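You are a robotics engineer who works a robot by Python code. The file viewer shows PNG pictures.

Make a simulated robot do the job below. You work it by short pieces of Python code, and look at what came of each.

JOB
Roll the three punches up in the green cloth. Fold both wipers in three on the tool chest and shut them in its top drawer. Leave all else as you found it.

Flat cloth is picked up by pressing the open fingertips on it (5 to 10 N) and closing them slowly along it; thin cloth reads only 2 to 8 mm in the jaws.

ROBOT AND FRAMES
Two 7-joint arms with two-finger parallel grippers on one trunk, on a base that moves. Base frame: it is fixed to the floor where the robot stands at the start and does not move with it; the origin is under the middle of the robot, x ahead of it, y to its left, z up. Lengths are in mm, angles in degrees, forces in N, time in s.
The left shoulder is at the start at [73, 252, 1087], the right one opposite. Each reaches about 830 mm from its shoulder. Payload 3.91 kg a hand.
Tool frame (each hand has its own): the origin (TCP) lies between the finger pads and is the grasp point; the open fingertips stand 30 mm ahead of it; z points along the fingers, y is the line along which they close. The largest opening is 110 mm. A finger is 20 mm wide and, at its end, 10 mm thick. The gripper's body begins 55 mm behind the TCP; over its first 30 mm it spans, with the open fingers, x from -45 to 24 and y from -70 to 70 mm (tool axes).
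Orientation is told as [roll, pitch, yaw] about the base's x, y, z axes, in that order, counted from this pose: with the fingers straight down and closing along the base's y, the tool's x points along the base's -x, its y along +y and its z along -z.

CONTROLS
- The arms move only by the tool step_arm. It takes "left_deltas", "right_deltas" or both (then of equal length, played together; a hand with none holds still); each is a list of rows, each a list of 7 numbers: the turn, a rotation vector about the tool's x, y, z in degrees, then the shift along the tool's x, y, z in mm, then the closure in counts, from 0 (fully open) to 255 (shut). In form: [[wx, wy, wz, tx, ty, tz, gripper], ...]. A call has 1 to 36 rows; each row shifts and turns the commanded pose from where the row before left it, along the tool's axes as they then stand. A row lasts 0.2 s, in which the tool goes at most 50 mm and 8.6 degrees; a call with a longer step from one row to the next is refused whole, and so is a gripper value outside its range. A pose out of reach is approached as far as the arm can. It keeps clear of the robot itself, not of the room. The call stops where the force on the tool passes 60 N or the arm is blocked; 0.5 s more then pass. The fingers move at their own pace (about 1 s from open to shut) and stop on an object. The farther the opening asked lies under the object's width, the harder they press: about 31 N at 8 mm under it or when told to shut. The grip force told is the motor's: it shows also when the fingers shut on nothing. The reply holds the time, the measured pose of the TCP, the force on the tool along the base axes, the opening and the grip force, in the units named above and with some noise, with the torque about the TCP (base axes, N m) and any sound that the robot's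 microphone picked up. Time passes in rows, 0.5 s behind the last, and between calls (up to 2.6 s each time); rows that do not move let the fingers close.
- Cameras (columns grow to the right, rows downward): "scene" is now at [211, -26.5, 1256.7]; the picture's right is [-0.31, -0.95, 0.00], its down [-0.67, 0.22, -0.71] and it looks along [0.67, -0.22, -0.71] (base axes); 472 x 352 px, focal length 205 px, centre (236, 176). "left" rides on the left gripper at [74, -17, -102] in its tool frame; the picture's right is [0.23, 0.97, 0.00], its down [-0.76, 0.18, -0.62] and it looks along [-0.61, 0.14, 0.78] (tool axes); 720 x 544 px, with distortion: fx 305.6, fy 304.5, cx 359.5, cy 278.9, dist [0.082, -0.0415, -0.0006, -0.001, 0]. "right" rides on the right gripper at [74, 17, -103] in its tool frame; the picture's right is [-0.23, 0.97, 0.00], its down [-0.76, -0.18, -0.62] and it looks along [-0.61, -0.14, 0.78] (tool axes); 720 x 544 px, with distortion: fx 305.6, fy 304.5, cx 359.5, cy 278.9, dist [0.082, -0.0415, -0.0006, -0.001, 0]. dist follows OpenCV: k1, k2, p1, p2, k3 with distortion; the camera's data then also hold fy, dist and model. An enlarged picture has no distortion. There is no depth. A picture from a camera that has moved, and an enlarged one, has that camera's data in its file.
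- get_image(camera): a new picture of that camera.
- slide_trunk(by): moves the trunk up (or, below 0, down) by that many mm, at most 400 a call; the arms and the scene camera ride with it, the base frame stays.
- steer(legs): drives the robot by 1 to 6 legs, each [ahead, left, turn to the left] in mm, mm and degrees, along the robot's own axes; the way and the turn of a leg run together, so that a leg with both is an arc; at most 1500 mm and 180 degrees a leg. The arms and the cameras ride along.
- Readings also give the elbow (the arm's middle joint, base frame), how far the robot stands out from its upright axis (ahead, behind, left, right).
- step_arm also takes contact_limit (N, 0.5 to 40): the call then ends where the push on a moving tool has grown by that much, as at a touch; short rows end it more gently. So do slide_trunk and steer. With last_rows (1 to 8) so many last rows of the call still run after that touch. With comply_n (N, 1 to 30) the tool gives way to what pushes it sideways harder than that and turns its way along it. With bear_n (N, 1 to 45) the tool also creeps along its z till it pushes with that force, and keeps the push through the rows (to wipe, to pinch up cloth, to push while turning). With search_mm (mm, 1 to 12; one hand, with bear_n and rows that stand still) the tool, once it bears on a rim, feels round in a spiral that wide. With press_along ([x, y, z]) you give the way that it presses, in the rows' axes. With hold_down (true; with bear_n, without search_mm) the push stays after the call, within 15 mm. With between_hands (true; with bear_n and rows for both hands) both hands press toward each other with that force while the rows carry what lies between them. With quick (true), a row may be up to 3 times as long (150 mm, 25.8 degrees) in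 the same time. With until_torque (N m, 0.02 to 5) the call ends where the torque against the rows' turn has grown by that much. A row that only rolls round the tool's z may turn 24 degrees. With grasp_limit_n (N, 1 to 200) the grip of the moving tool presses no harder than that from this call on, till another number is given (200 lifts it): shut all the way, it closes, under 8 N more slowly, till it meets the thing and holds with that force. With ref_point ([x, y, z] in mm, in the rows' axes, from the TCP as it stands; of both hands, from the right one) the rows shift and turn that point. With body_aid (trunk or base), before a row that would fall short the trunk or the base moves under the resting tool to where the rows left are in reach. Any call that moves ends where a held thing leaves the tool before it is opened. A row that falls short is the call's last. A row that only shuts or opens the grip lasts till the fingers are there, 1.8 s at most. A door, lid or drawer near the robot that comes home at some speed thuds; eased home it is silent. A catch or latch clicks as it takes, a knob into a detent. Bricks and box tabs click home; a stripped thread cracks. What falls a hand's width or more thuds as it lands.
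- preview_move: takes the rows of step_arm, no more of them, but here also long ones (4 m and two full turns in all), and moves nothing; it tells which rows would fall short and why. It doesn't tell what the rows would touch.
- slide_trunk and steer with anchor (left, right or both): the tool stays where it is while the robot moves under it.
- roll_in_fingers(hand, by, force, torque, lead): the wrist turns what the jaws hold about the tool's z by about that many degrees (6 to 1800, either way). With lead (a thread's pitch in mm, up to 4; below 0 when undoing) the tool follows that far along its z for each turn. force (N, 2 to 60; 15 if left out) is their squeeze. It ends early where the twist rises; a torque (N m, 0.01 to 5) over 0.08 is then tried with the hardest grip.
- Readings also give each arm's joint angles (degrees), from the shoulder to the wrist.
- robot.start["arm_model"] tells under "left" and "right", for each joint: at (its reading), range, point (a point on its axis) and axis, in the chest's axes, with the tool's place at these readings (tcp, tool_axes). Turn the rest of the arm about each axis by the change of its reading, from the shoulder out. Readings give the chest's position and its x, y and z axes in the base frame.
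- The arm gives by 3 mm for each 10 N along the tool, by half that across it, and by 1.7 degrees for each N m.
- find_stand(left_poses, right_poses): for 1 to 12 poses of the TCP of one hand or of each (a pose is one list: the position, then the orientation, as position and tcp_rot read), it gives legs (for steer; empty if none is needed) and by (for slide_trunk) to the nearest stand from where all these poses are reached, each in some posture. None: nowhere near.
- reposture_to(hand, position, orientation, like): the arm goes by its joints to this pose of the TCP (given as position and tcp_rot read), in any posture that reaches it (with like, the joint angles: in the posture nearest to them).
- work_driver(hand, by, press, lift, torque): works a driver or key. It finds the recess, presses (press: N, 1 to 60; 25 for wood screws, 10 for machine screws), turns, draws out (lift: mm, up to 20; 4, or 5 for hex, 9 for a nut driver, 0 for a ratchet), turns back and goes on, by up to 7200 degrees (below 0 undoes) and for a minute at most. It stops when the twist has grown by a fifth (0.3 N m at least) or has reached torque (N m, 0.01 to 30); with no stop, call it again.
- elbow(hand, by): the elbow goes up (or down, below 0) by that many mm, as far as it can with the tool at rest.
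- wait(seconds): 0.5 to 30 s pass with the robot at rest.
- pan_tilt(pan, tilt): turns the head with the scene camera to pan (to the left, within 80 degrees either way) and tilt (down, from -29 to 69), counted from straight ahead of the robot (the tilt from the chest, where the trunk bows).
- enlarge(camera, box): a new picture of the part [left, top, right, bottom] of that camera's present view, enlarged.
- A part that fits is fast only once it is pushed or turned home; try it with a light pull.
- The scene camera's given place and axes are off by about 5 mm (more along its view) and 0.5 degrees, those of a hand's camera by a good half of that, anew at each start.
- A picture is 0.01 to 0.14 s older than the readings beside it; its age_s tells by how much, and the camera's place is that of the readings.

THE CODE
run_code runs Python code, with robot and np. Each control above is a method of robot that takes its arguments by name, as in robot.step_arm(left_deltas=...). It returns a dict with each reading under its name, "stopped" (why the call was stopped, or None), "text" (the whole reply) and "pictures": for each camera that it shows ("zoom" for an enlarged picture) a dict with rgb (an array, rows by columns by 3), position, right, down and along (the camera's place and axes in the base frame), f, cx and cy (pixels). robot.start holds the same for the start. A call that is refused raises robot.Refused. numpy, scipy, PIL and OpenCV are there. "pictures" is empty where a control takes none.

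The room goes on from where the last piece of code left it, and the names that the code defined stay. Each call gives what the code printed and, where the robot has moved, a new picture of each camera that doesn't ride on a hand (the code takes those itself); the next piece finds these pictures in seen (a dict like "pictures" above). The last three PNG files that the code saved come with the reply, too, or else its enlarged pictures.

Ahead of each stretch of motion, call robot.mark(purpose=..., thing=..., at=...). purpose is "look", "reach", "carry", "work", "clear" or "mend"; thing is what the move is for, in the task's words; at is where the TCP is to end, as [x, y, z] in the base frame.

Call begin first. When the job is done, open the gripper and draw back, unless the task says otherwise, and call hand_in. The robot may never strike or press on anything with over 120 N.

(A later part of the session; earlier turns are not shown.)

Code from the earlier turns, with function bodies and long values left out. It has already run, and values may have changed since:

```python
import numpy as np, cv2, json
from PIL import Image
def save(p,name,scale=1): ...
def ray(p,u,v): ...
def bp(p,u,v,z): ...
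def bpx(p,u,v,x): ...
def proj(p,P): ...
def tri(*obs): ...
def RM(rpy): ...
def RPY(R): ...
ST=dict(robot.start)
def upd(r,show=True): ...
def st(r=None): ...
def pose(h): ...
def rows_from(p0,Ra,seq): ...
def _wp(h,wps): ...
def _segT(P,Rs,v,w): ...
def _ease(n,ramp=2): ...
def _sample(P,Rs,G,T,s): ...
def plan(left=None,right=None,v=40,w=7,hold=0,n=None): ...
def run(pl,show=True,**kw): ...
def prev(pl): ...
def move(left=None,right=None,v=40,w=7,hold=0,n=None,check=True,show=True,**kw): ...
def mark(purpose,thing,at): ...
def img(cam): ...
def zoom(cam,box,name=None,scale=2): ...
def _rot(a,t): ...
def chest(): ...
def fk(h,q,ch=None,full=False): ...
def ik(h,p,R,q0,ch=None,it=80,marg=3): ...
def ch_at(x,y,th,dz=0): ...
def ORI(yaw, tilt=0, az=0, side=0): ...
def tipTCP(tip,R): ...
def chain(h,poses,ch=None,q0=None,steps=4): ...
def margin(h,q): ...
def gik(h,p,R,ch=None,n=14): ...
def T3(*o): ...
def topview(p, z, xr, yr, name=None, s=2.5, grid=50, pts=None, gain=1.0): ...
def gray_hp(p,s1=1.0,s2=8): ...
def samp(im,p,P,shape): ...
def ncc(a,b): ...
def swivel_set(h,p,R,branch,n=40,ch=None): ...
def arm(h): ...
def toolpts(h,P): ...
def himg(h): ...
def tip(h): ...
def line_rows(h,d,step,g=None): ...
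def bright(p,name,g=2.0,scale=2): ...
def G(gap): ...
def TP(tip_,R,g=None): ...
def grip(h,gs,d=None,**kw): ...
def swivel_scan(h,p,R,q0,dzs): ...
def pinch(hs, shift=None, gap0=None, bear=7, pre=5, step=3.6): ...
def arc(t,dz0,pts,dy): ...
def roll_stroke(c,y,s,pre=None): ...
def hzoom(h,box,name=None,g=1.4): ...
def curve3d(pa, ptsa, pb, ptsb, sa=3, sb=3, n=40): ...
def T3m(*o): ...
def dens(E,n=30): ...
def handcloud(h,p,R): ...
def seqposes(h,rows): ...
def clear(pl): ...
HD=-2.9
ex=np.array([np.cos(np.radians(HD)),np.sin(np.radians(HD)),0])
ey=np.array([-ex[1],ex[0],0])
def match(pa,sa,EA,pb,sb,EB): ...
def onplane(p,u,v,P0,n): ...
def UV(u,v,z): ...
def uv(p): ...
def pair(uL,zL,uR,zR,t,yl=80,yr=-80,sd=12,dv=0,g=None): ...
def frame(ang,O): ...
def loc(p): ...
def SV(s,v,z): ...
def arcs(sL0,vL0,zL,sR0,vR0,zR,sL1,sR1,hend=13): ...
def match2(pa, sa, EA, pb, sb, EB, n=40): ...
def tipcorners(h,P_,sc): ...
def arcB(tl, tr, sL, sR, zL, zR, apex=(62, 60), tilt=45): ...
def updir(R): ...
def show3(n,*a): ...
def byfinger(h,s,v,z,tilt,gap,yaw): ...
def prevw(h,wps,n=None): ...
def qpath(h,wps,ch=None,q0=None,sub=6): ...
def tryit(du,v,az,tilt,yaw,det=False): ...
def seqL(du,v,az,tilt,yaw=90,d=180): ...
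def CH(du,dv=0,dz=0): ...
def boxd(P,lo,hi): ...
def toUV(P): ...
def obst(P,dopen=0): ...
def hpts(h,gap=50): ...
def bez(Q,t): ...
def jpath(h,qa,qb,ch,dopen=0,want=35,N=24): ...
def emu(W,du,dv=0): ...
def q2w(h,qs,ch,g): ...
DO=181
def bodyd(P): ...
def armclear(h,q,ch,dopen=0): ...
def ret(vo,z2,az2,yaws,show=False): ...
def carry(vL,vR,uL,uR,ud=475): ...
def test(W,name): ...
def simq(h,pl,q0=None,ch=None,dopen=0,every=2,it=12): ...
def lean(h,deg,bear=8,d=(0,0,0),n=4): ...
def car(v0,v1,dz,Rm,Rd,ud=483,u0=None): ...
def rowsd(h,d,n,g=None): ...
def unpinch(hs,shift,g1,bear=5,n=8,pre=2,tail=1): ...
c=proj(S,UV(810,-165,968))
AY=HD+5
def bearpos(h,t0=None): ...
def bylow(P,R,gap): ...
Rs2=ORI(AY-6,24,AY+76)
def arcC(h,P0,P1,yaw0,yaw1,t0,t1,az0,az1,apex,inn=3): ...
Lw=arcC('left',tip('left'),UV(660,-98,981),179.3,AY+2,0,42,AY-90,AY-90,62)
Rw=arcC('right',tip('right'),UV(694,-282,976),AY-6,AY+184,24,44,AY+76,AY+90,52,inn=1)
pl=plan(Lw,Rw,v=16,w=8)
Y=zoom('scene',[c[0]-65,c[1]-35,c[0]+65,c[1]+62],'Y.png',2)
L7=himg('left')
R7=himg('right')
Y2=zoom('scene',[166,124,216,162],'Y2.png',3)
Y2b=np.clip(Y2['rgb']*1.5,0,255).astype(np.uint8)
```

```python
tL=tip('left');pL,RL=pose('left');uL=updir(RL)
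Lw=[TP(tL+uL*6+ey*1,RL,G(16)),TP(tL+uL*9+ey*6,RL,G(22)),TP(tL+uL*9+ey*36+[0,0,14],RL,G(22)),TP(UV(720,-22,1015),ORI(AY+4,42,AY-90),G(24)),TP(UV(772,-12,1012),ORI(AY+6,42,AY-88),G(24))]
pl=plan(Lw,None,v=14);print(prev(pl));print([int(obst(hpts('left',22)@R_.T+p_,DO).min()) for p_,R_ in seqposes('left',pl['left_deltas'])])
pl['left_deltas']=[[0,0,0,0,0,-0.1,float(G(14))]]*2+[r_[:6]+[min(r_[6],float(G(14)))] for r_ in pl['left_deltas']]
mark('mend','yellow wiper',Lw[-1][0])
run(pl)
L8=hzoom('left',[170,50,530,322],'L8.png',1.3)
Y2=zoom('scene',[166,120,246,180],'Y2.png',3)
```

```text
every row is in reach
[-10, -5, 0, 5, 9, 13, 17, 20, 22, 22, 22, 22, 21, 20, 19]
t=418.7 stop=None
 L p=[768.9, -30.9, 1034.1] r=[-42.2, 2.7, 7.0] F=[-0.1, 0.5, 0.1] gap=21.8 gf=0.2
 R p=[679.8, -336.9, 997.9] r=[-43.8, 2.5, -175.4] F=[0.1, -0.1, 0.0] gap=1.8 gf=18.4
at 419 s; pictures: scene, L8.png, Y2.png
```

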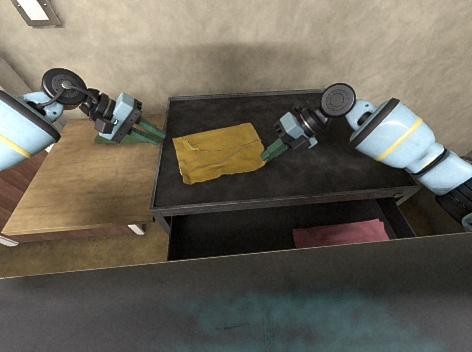

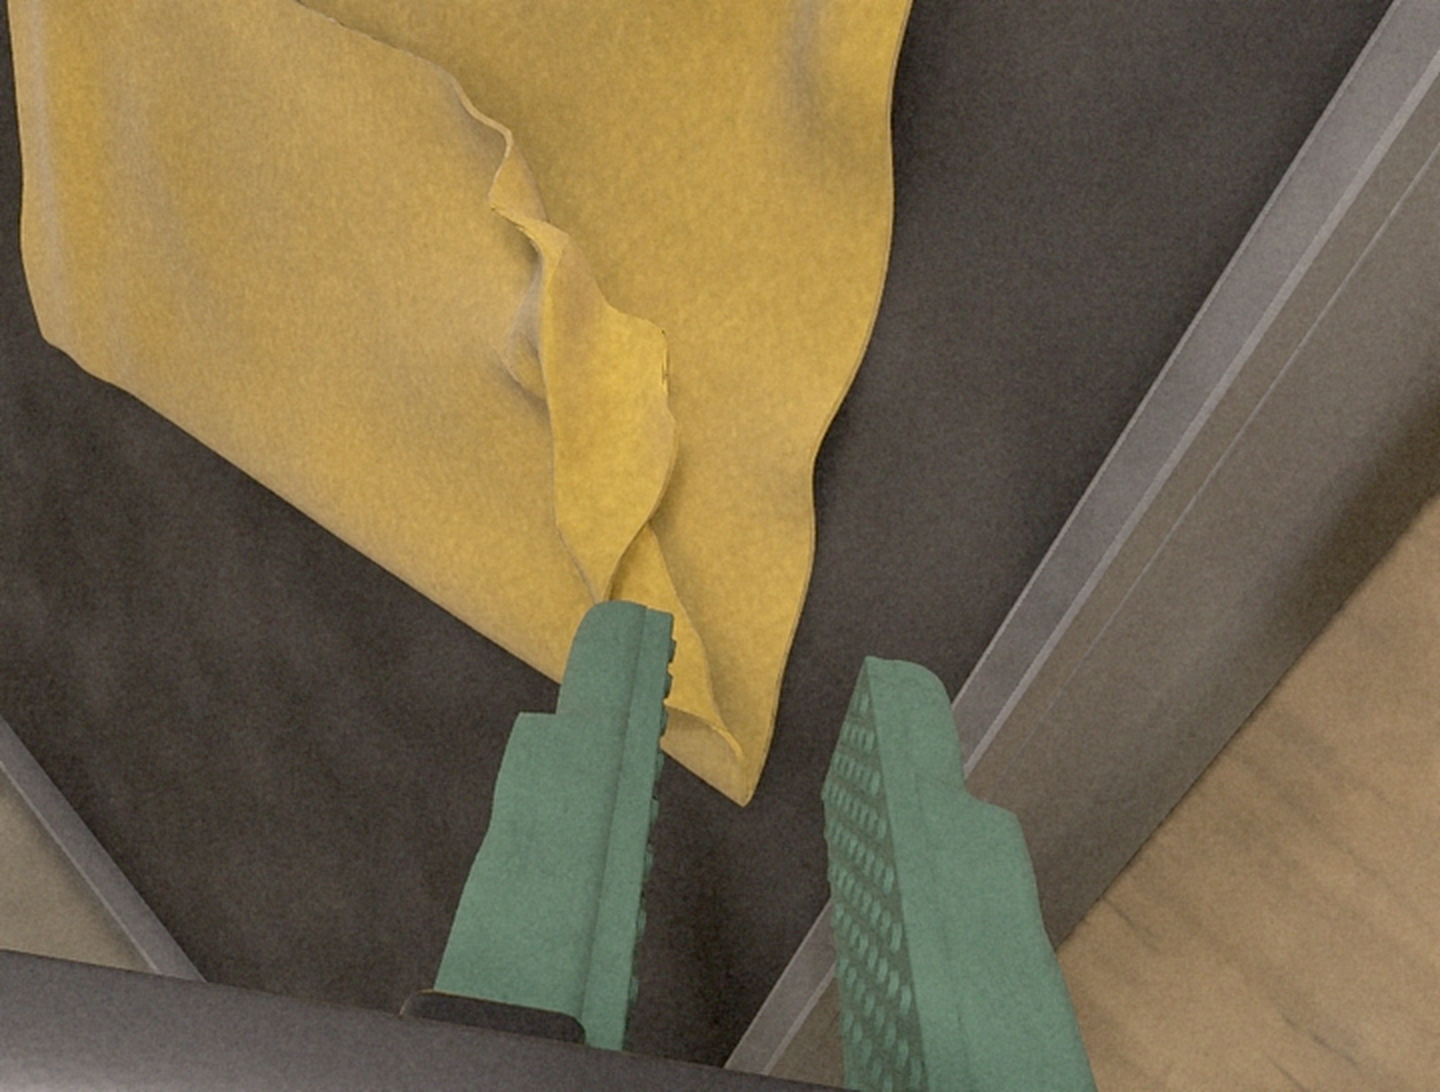

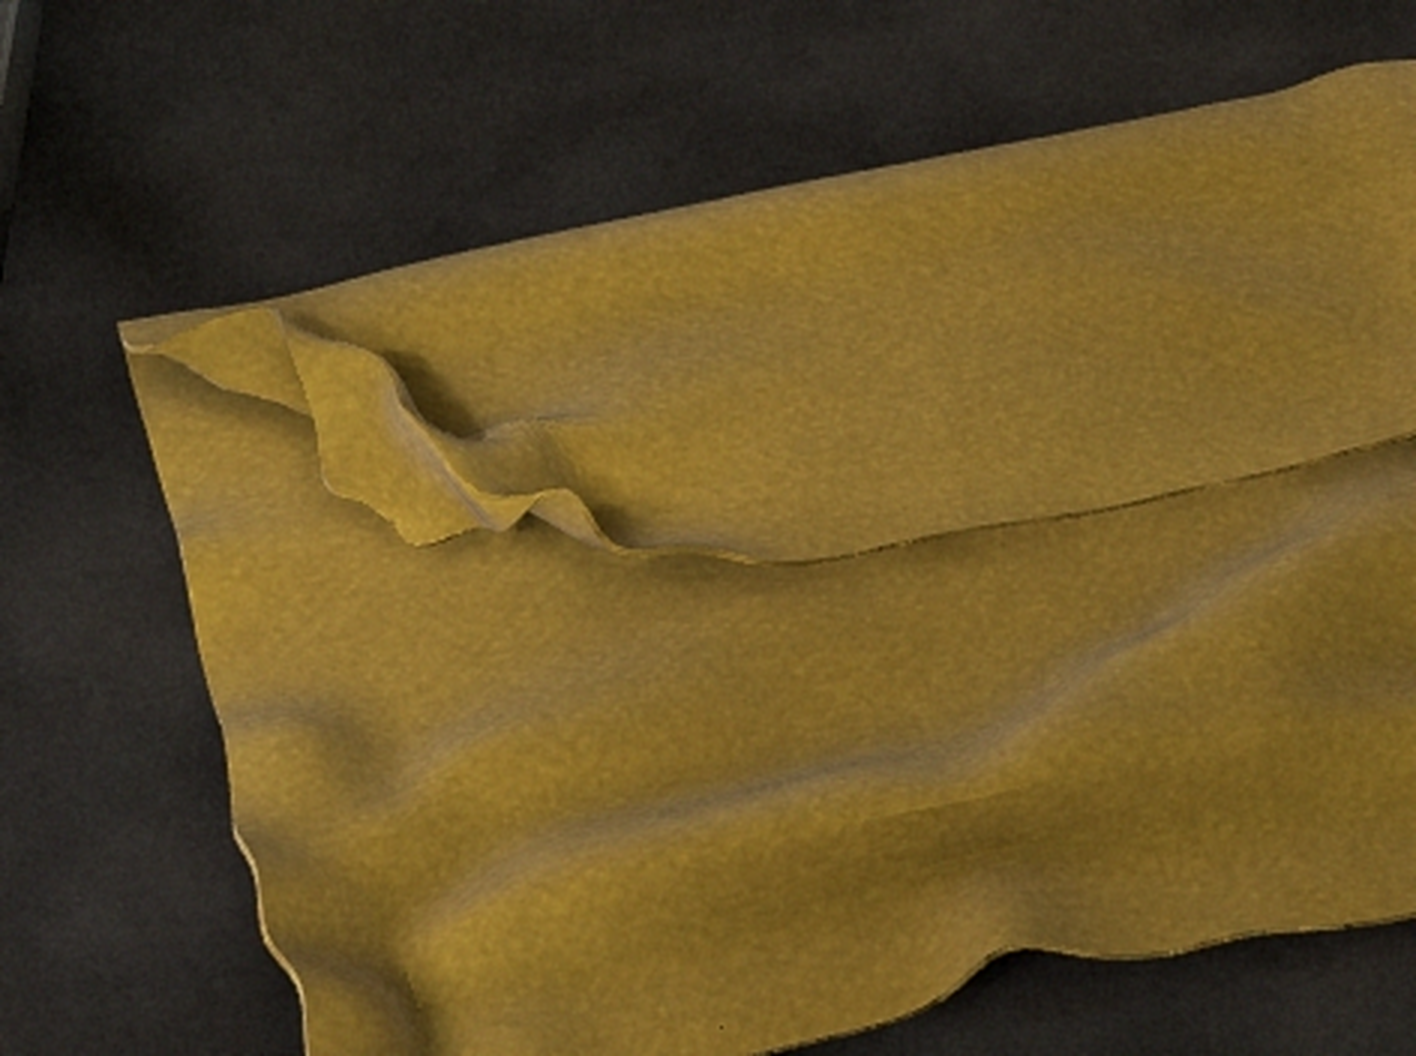

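```python
Y2c=dict(Y2);Y2c['position']=np.array(Y2['position'])+[4,-5,0]
for n,a,b in [('F corner',(747,805),(119,323)),('corner',(600,603),(275,312)),('side mid',(675,450),(325,480)),('kink',(665,330),(415,545)),('hem kink',(495,205),(565,490)),('hem2',(560,235),(500,528)),('ridge',(555,520),(370,350))]:
    X=T3m((L8,2,*a),(Y2c,3,*b));print(n,uv(X[0]),X[1])
def epi(pa,sa,a,pb,sb,zs=(966,972,978,984,990)):
    for z in zs:
        X=bp(pa,a[0]/sa,a[1]/sa,z);print('   ',uv(X),(proj(pb,X)*sb).round())
for a in [(555,520),(545,380),(600,603)]:
    print(a);epi(L8,2,a,Y2c,3)
L9=hzoom('left',[270,100,400,198+50],'L9.png',1.3) if False else hzoom('left',[250,110,430,246],'L9.png',1.3)
Y3=zoom('scene',[170,131,204,156],'Y3.png',3)
Image.fromarray(np.clip(Y3['rgb']*1.5,0,255).astype(np.uint8)).resize((1416,1056),Image.BICUBIC).save('Y3.png')
```

```text
F corner [817.1 -29.  969.7] [0.1, 0.1]
corner [796.4 -60.9 987. ] [1.3, 1.3]
side mid [773.6 -67.8 972.2] [0.5, 0.5]
kink [761.9 -82.2 966.9] [0.2, 0.2]
hem kink [ 757.3 -109.5  981.9] [0.0, 0.0]
hem2 [755.6 -98.4 977.2] [1.0, 1.0]
ridge [791.1 -76.6 984. ] [0.1, 0.1]
(555, 520)
    [803.9 -93.1 966. ] [489. 367.]
    [799.7 -87.6 972. ] [450. 361.]
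    [795.5 -82.2 978. ] [411. 355.]
    [791.2 -76.7 984. ] [371. 348.]
    [787.  -71.2 990. ] [329. 342.]
(545, 380)
    [ 783.6 -105.   966. ] [555. 446.]
    [780.1 -99.1 972. ] [515. 438.]
    [776.7 -93.2 978. ] [473. 429.]
    [773.3 -87.3 984. ] [430. 420.]
    [769.8 -81.4 990. ] [386. 412.]
(600, 603)
    [810.4 -76.8 966. ] [397. 347.]
    [806. -72. 972.] [361. 341.]
    [801.5 -67.1 978. ] [324. 335.]
    [797.1 -62.3 984. ] [287. 330.]
    [792.6 -57.4 990. ] [248. 324.]
at 419 s; pictures: L9.png, Y3.png
```

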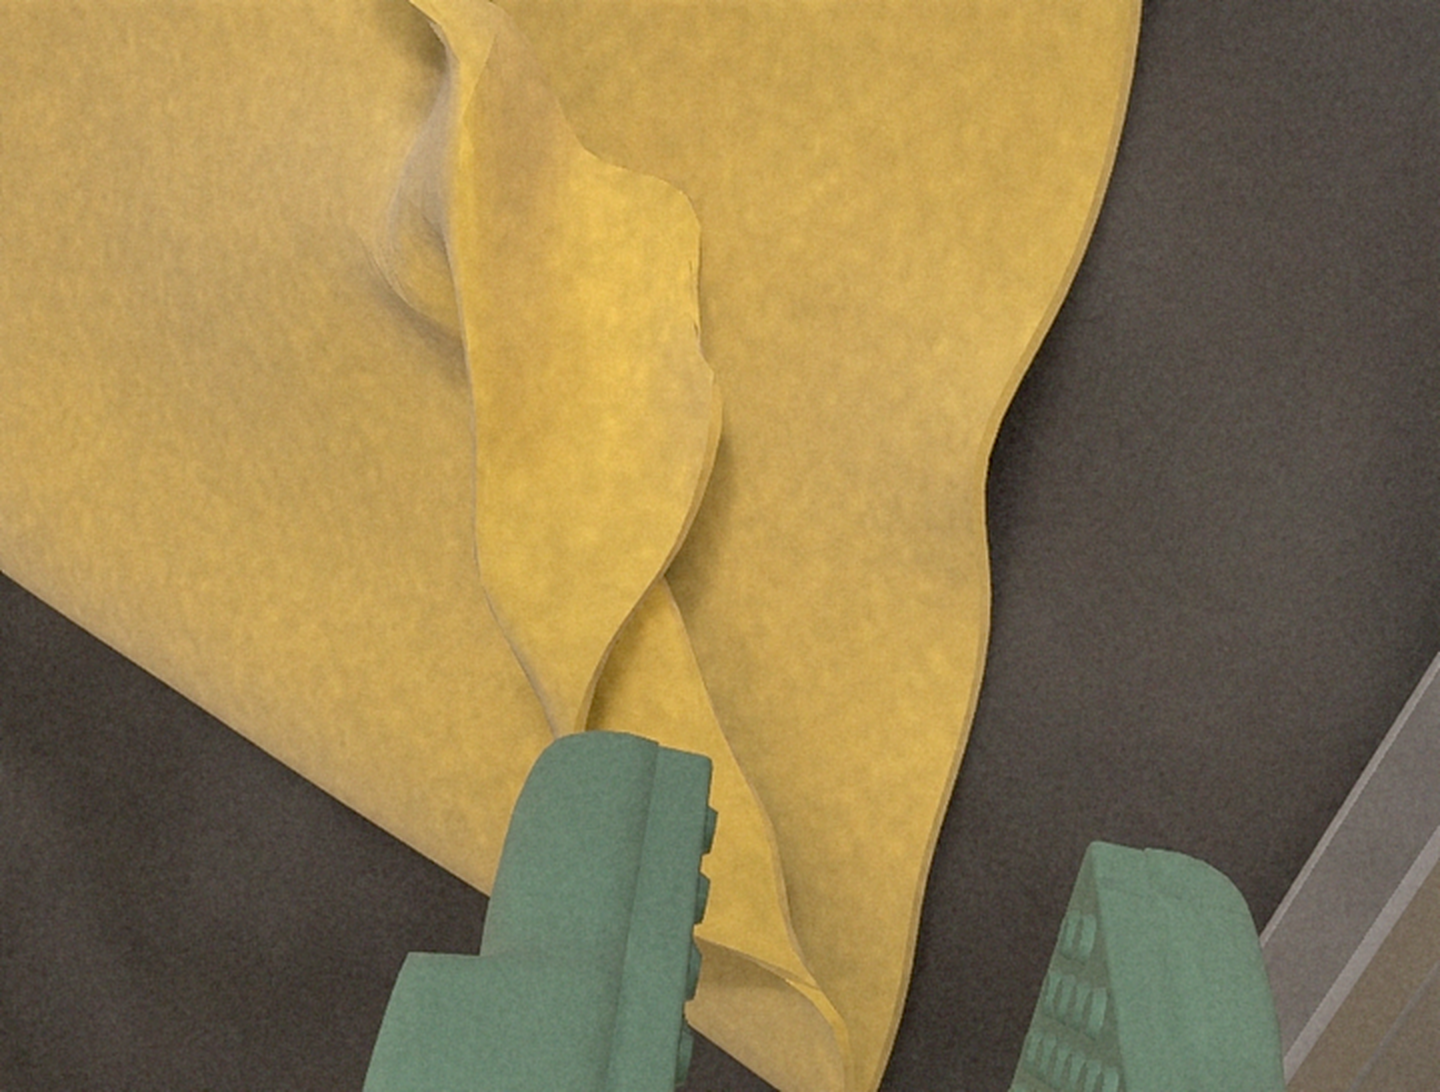

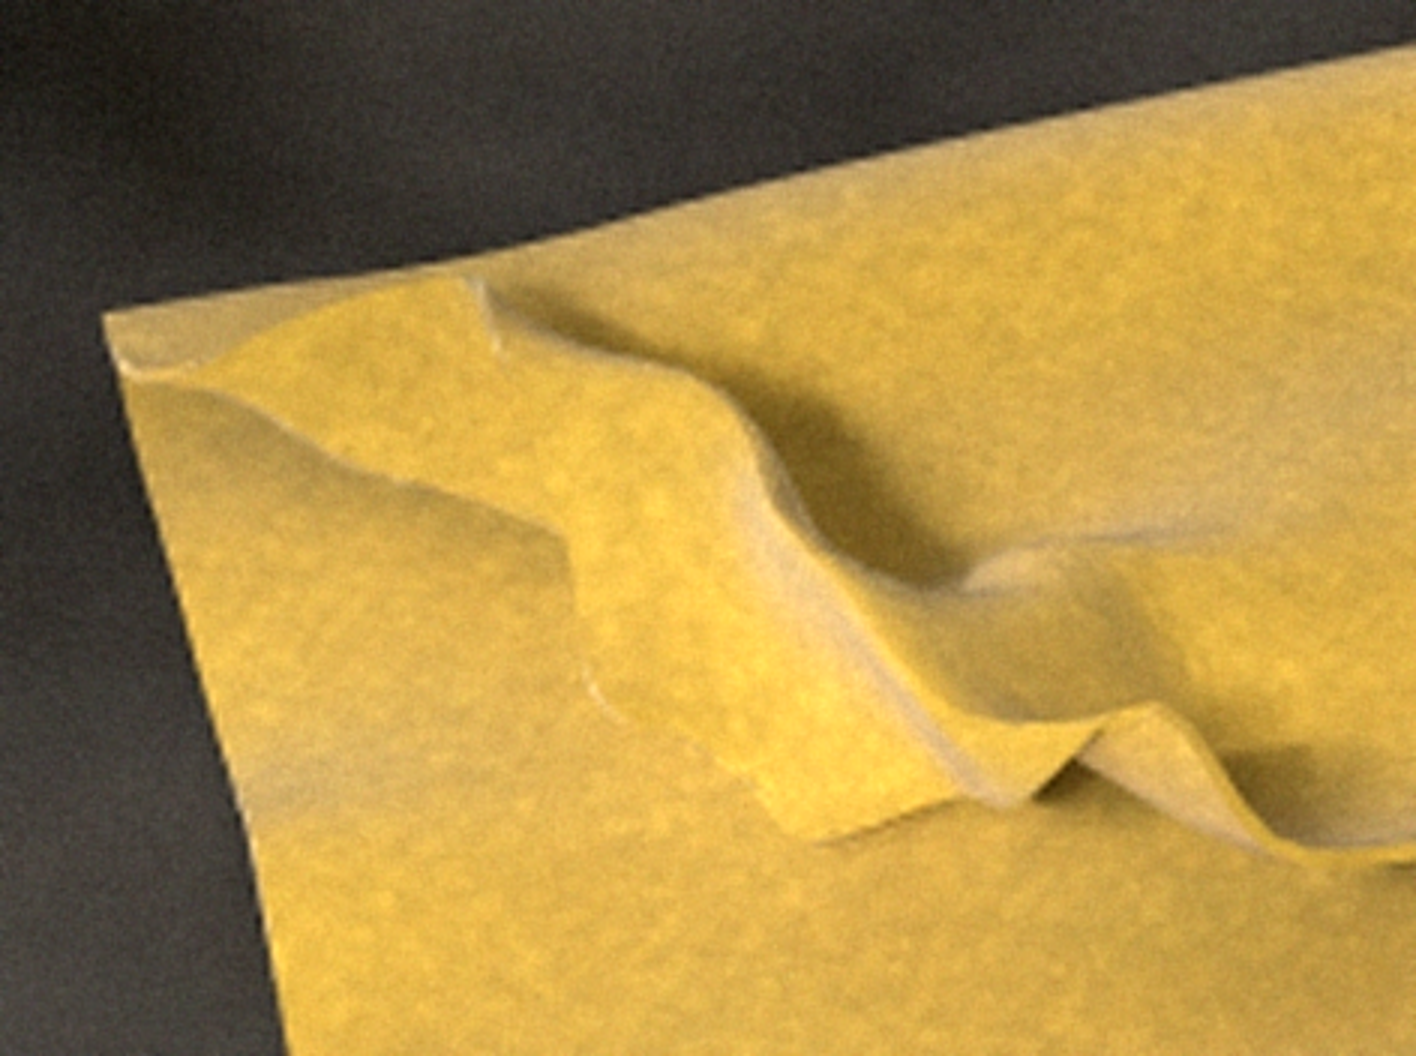

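```python
Rg=ORI(HD+42,0,HD)
nrm=(-ex+ey)/np.sqrt(2)
cP=UV(782,-76,974)
Lw=[TP(UV(780,-58,1012),ORI(HD+32,14,HD-90),G(34)),TP(cP+[0,0,20],Rg,G(36)),TP(cP,Rg,G(36))]
pl=plan(Lw,None,v=18,w=8);clear(pl)
mark('mend','yellow wiper',Lw[-1][0])
move(Lw,None,v=18,w=8)
L9=hzoom('left',[250,110,490,291],'L9.png',1.3)
Y2=zoom('scene',[166,120,246,180],'Y2.png',3)
```

```text
clear [251, 244, 234, 224, 202, 174, 141, 120, 118, 117]
span [279, 273, 264, 256, 247, 238, 228, 224, 223, 223]
t=421.2 stop=None
 L p=[777.0, -115.2, 1003.6] r=[-0.1, -0.2, 39.2] F=[-0.1, 0.7, 0.0] gap=34.8 gf=0.1
 R p=[679.8, -337.0, 998.0] r=[-43.8, 2.5, -175.4] F=[-0.1, -0.2, 0.0] gap=1.8 gf=18.5
at 421 s; pictures: scene, L9.png, Y2.png
```

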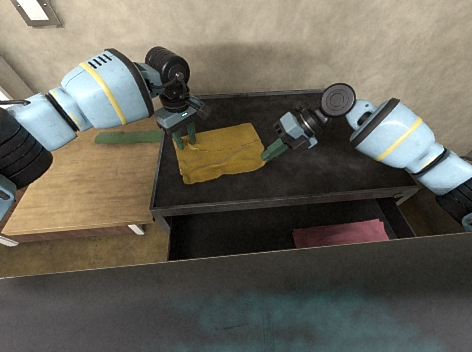

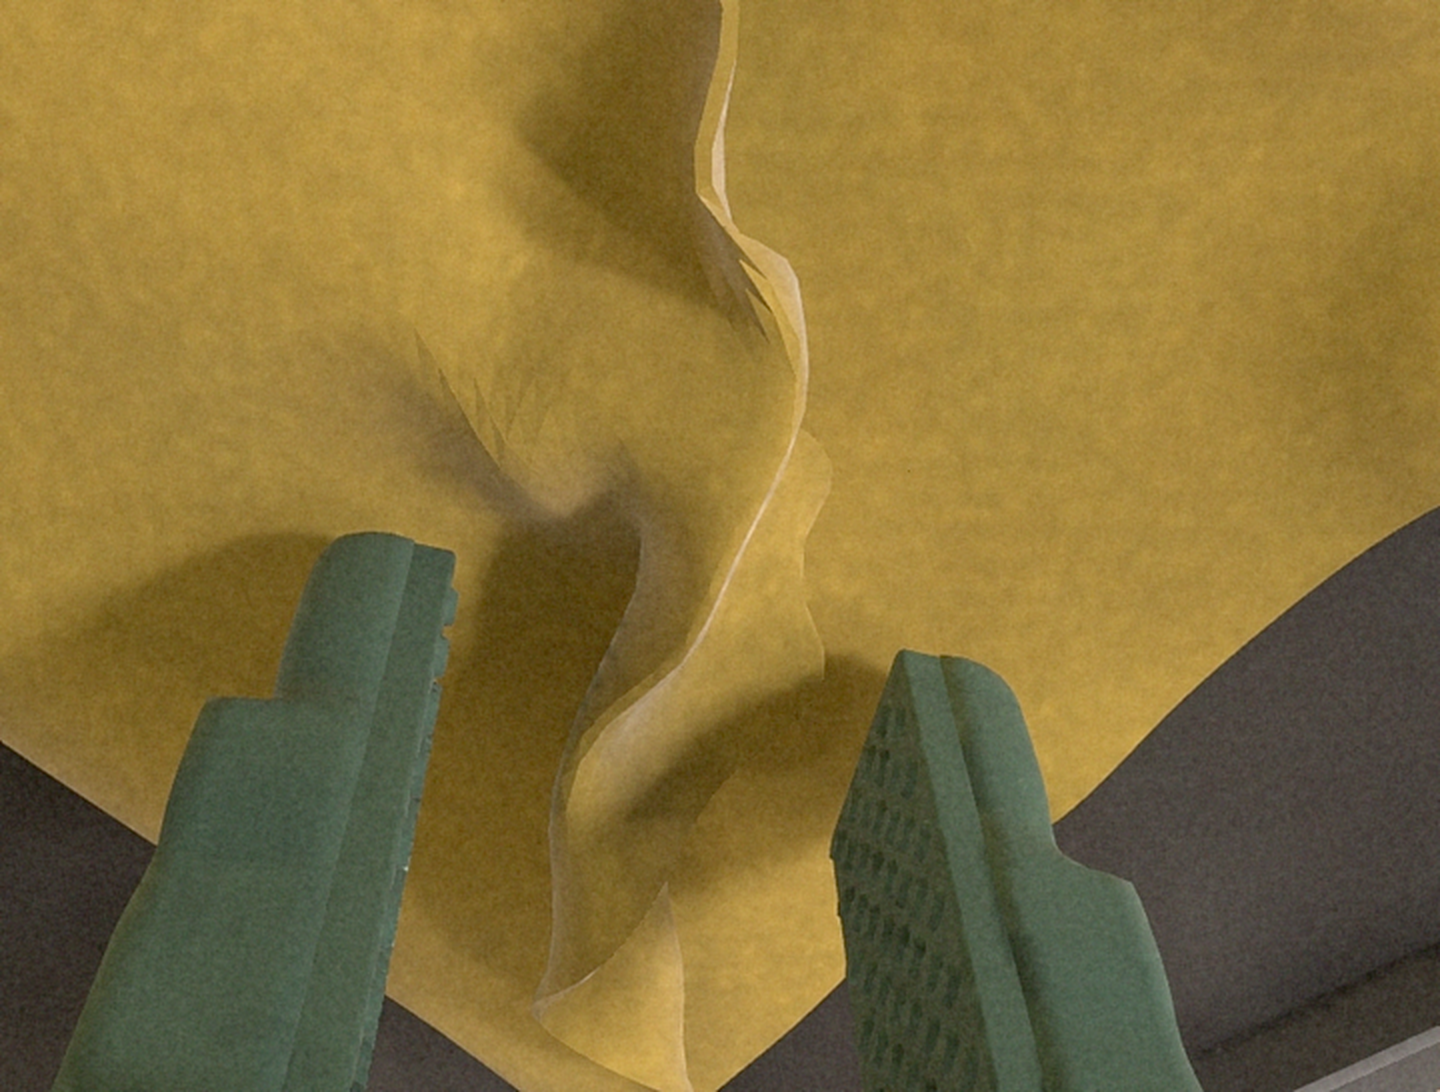

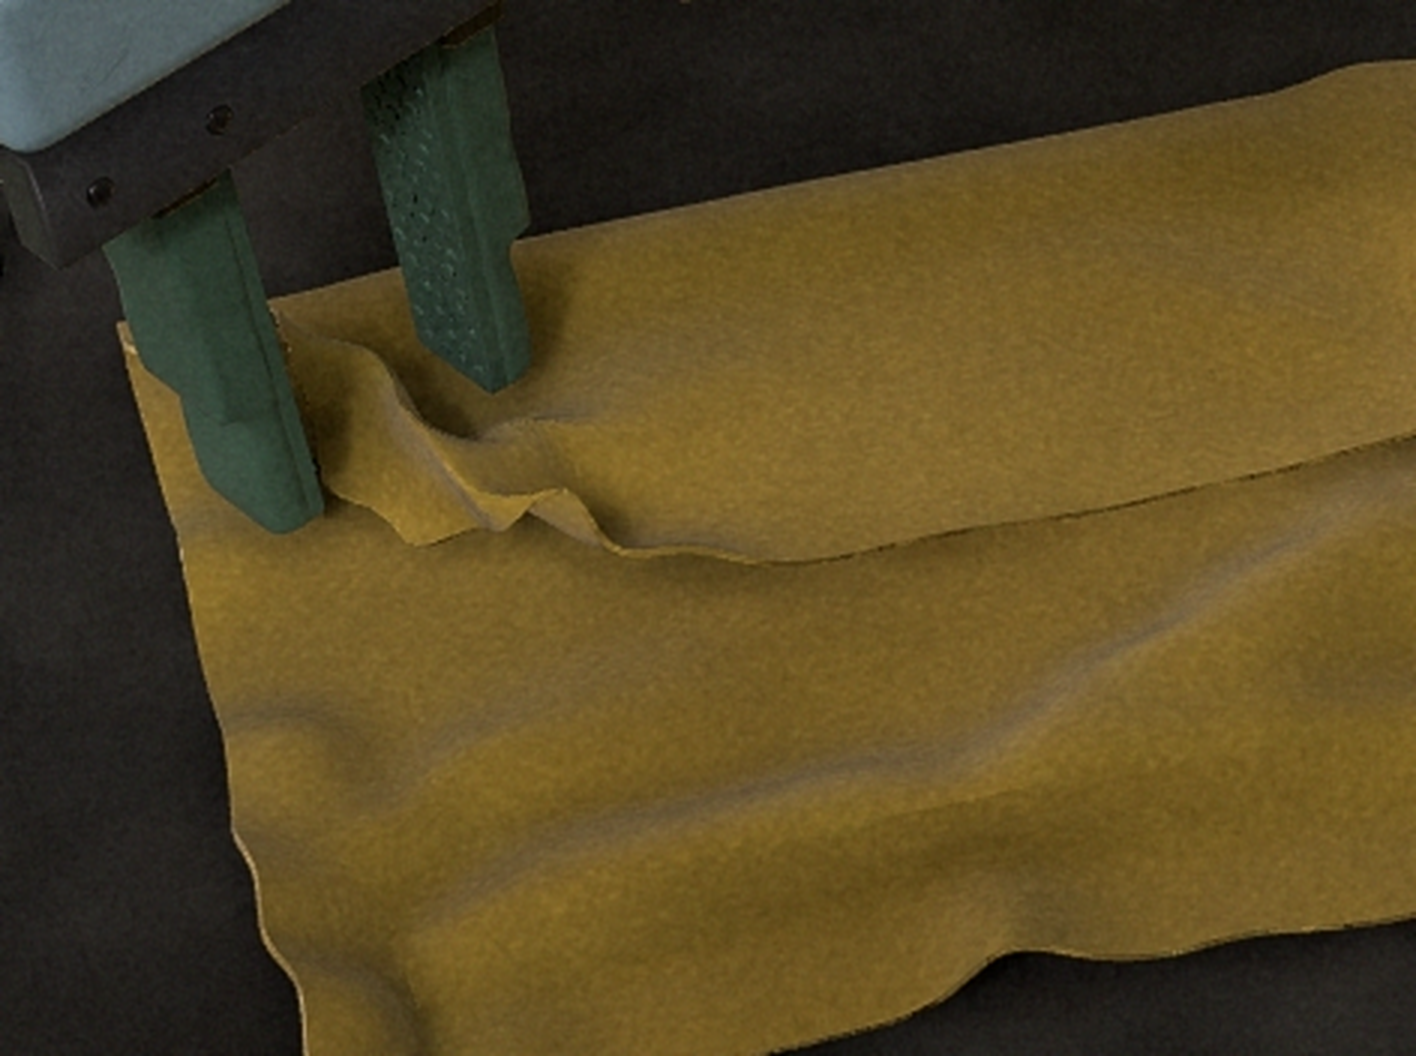

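```python
t0=tip('left')
move([TP(t0+[0,0,0.5]+0.5*nrm,Rg,G(14)),TP(t0+[0,0,1]+1*nrm,Rg,255)],None,v=0.4,n=4,hold=3)
t0=tip('left')
Lw=[TP(UV(782,-70,992),ORI(HD+42,8,HD-45)),TP(UV(808,-70,1014),ORI(HD+46,6,HD-80)),TP(UV(846,-80,1012),ORI(HD+50,6,HD-110))]
pl=plan(Lw,None,v=12);clear(pl)
if ST['left_finger_gap']>1.7: move(Lw,None,v=12)
L9=hzoom('left',[200,60,560,332],'L9.png',1.3)
Y=zoom('scene',[c[0]-65,c[1]-35,c[0]+65,c[1]+62],'Y.png',2)
```

```text
t=423.2 stop=None
 L p=[777.6, -114.5, 1004.5] r=[0.2, 0.1, 39.2] F=[-0.1, 0.2, 0.1] gap=2.3 gf=31.5
 R p=[679.8, -336.8, 997.8] r=[-43.8, 2.5, -175.4] F=[-0.2, -0.1, 0.0] gap=1.8 gf=18.6
clear [121, 129, 137, 140, 145, 150, 153, 157, 161, 164, 165]
span [225, 228, 229, 232, 237, 242, 246, 249, 252, 254, 255]
t=426.0 stop=None
 L p=[840.7, -120.1, 1042.0] r=[-2.3, 5.5, 46.9] F=[-0.8, 0.1, 0.3] gap=2.3 gf=30.3
 R p=[679.8, -336.8, 997.9] r=[-43.8, 2.5, -175.4] F=[0.3, -0.2, -0.1] gap=1.8 gf=17.9
at 426 s; pictures: scene, L9.png, Y.png
```

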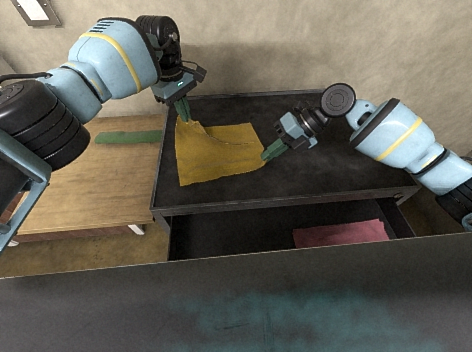

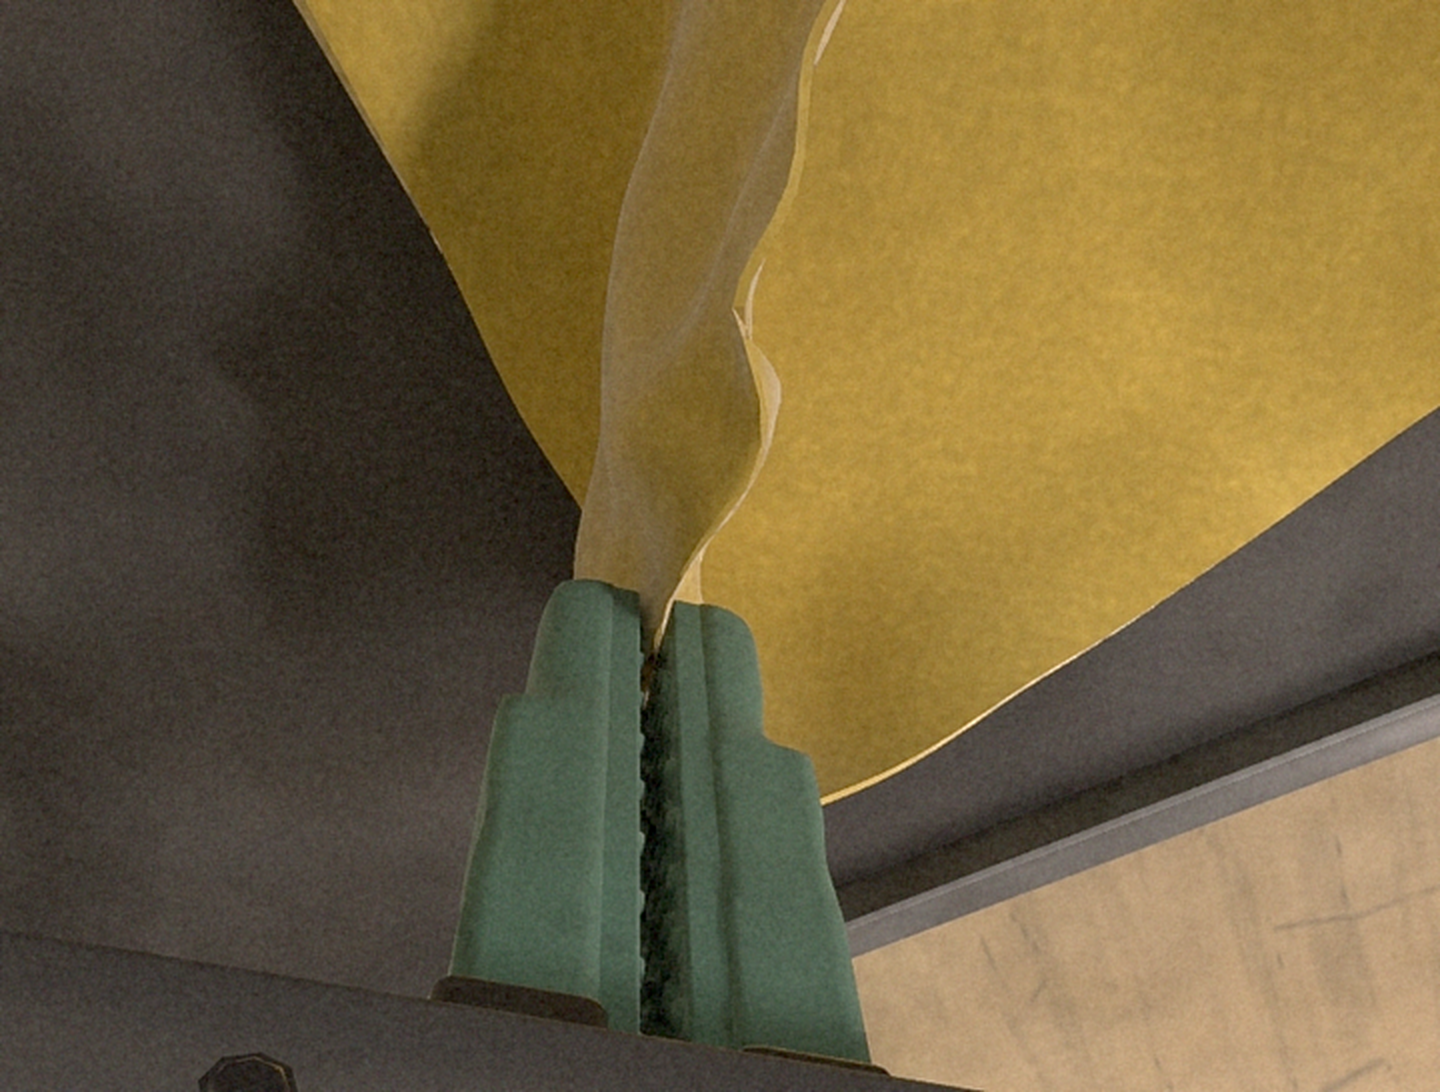

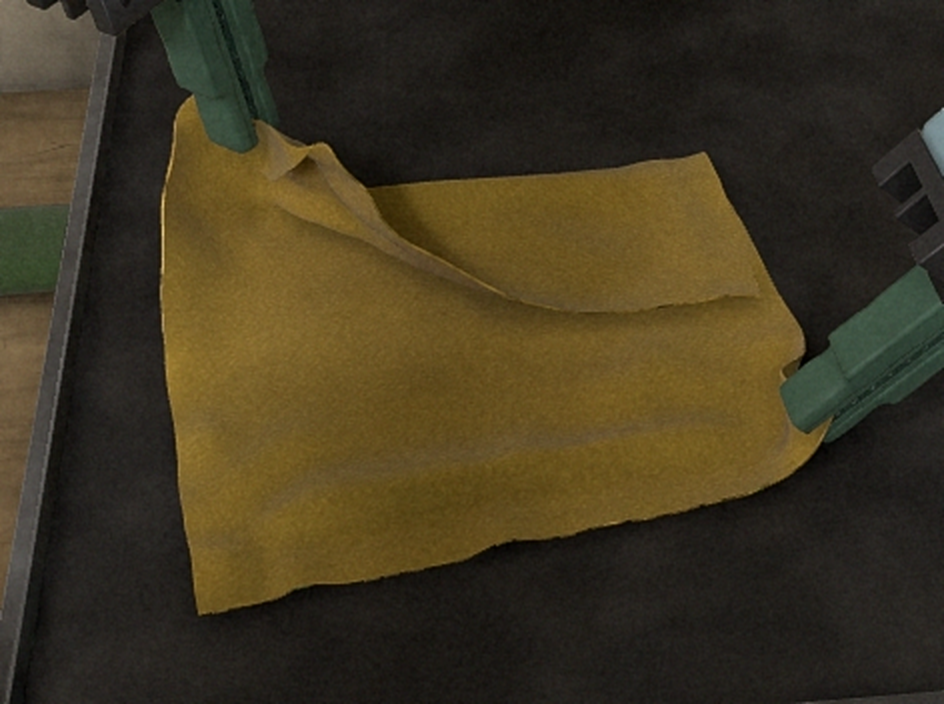

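```python
for n,(a,b),z in [('T corner',(198,613),966),('side1',(176,430),966),('side2',(162,280),968),('hem mid',(430,570),966),('hem R',(750,494),966),('F right',(706,153),968),('F mid',(370,188),968),('E right',(758,296),968),('E mid',(590,312),968),('side R',(790,320),967)]:
    print(n,uv(bp(Y,a/2,b/2,z)))
Y3=zoom('scene',[168,108,216,144],'Y3.png',3)
Image.fromarray(np.clip(Y3['rgb']*1.5,0,255).astype(np.uint8)).resize((1416,1056),Image.BICUBIC).save('Y3.png')
R8=hzoom('right',[0,0,300,226],'R8.png',1.3)
```

```text
T corner [635.9 -58.8 966. ]
side1 [723.4 -44.4 966. ]
side2 [806.1 -32.7 968. ]
hem mid [ 647.1 -141.9  966. ]
hem R [ 671.2 -263.7  966. ]
F right [ 866.4 -272.8  968. ]
F mid [ 856.5 -120.4  968. ]
E right [ 773.5 -282.4  968. ]
E mid [ 770.7 -211.4  968. ]
side R [ 759.4 -293.7  967. ]
at 426 s; pictures: Y3.png, R8.png
```

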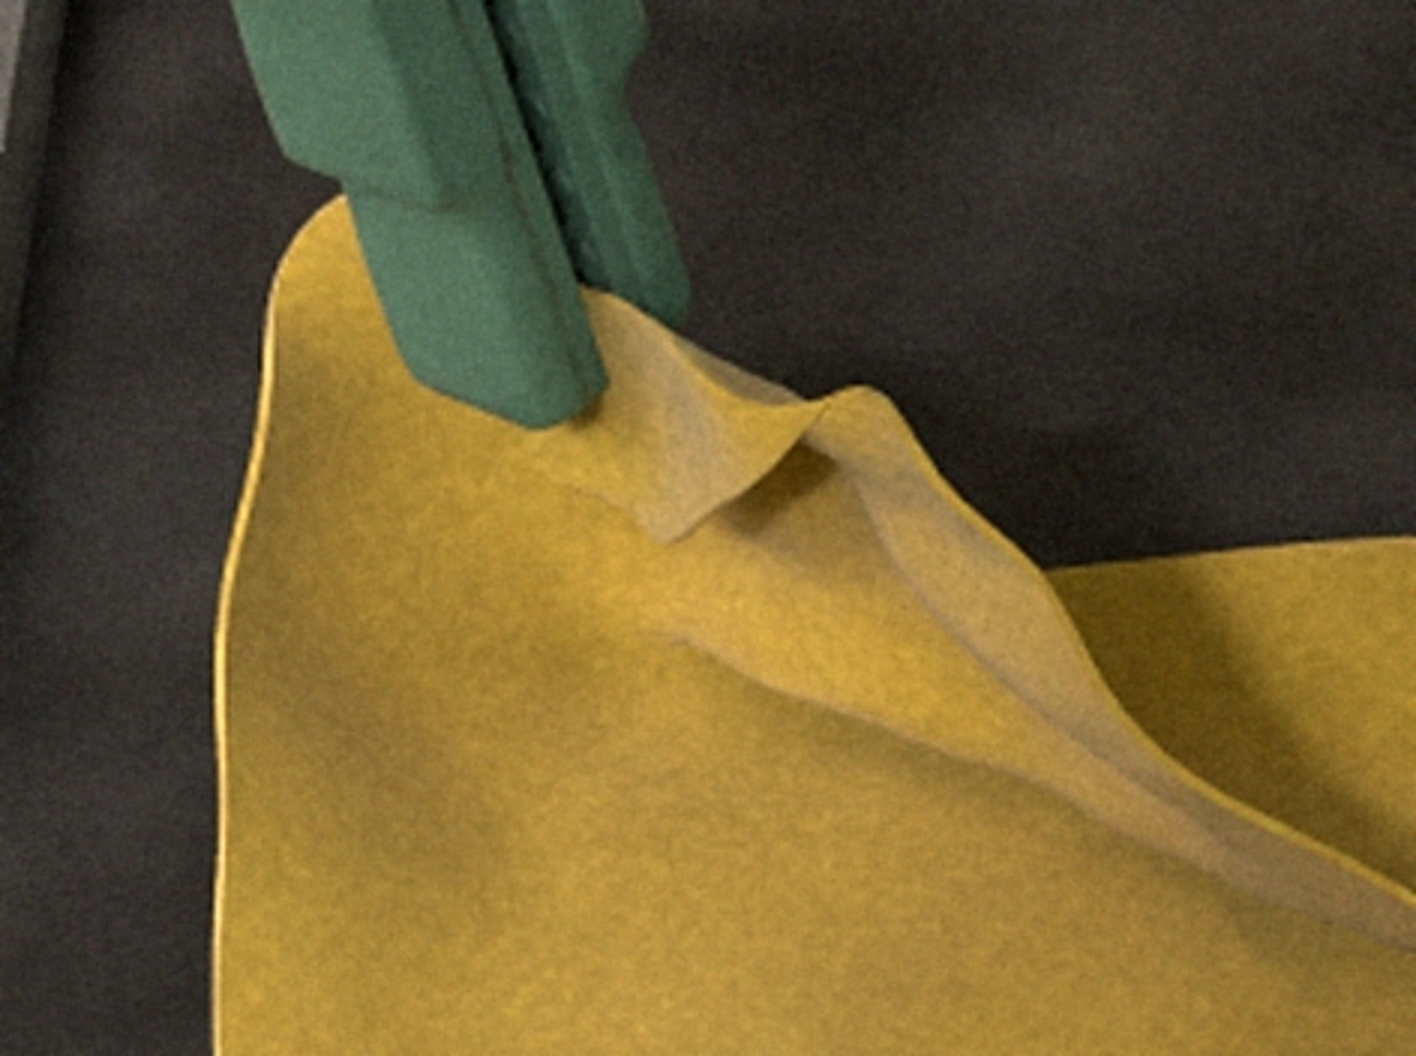

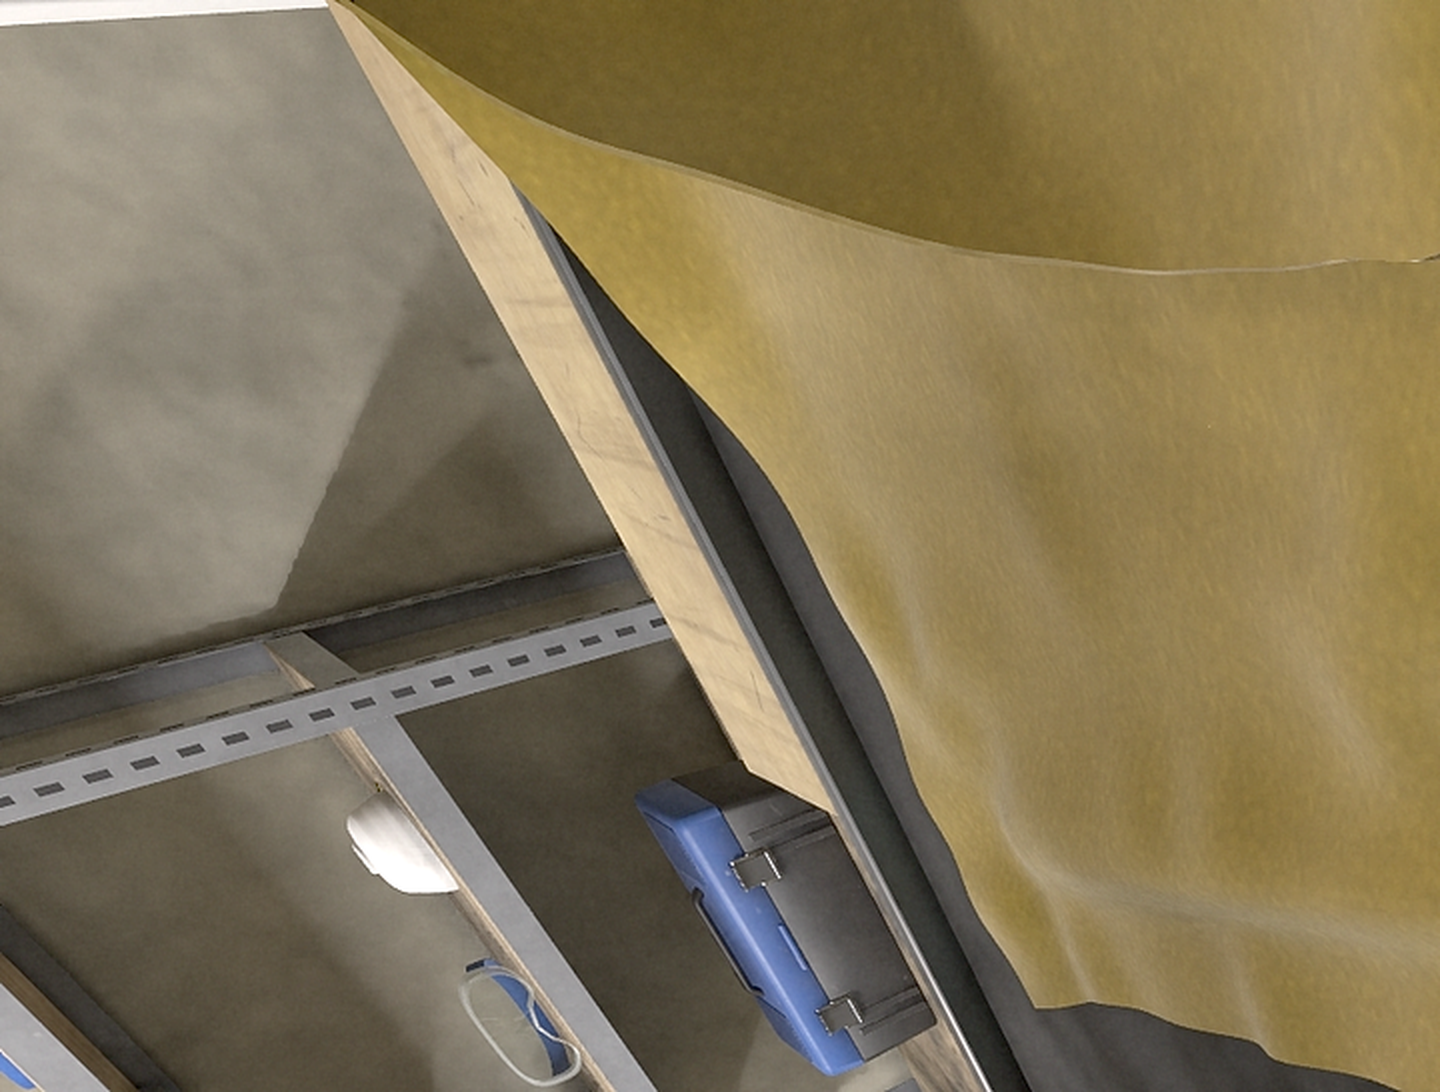

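```python
Rl=ORI(HD+52,45,HD-38)
Lw=[TP(UV(822,-72,1012),ORI(HD+51,16,HD-55)),TP(UV(790,-66,999),ORI(HD+52,34,HD-42)),TP(UV(767,-65,980),Rl)]
pl=plan(Lw,None,v=13);clear(pl);print([int(obst(hpts('left',4)@R_.T+p_,DO).min()) for p_,R_ in seqposes('left',pl['left_deltas'])])
move(Lw,None,v=13)
L9=hzoom('left',[200,60,560,332],'L9.png',1.3)
Y=zoom('scene',[c[0]-65,c[1]-35,c[0]+65,c[1]+62],'Y.png',2)
```

```text
clear [163, 162, 162, 163, 165, 168, 172, 176, 180, 183, 184]
span [253, 251, 249, 246, 244, 240, 237, 234, 231, 229, 228]
[35, 34, 32, 30, 26, 21, 15, 9, 1, -3, -6]
t=428.6 stop=None
 L p=[746.8, -89.4, 1001.6] r=[-44.6, 0.0, 48.9] F=[0.3, 1.5, -1.1] gap=2.3 gf=30.9
 R p=[679.7, -336.8, 997.9] r=[-43.8, 2.5, -175.4] F=[0.2, -0.2, -0.1] gap=1.8 gf=18.7
at 429 s; pictures: scene, L9.png, Y.png
```

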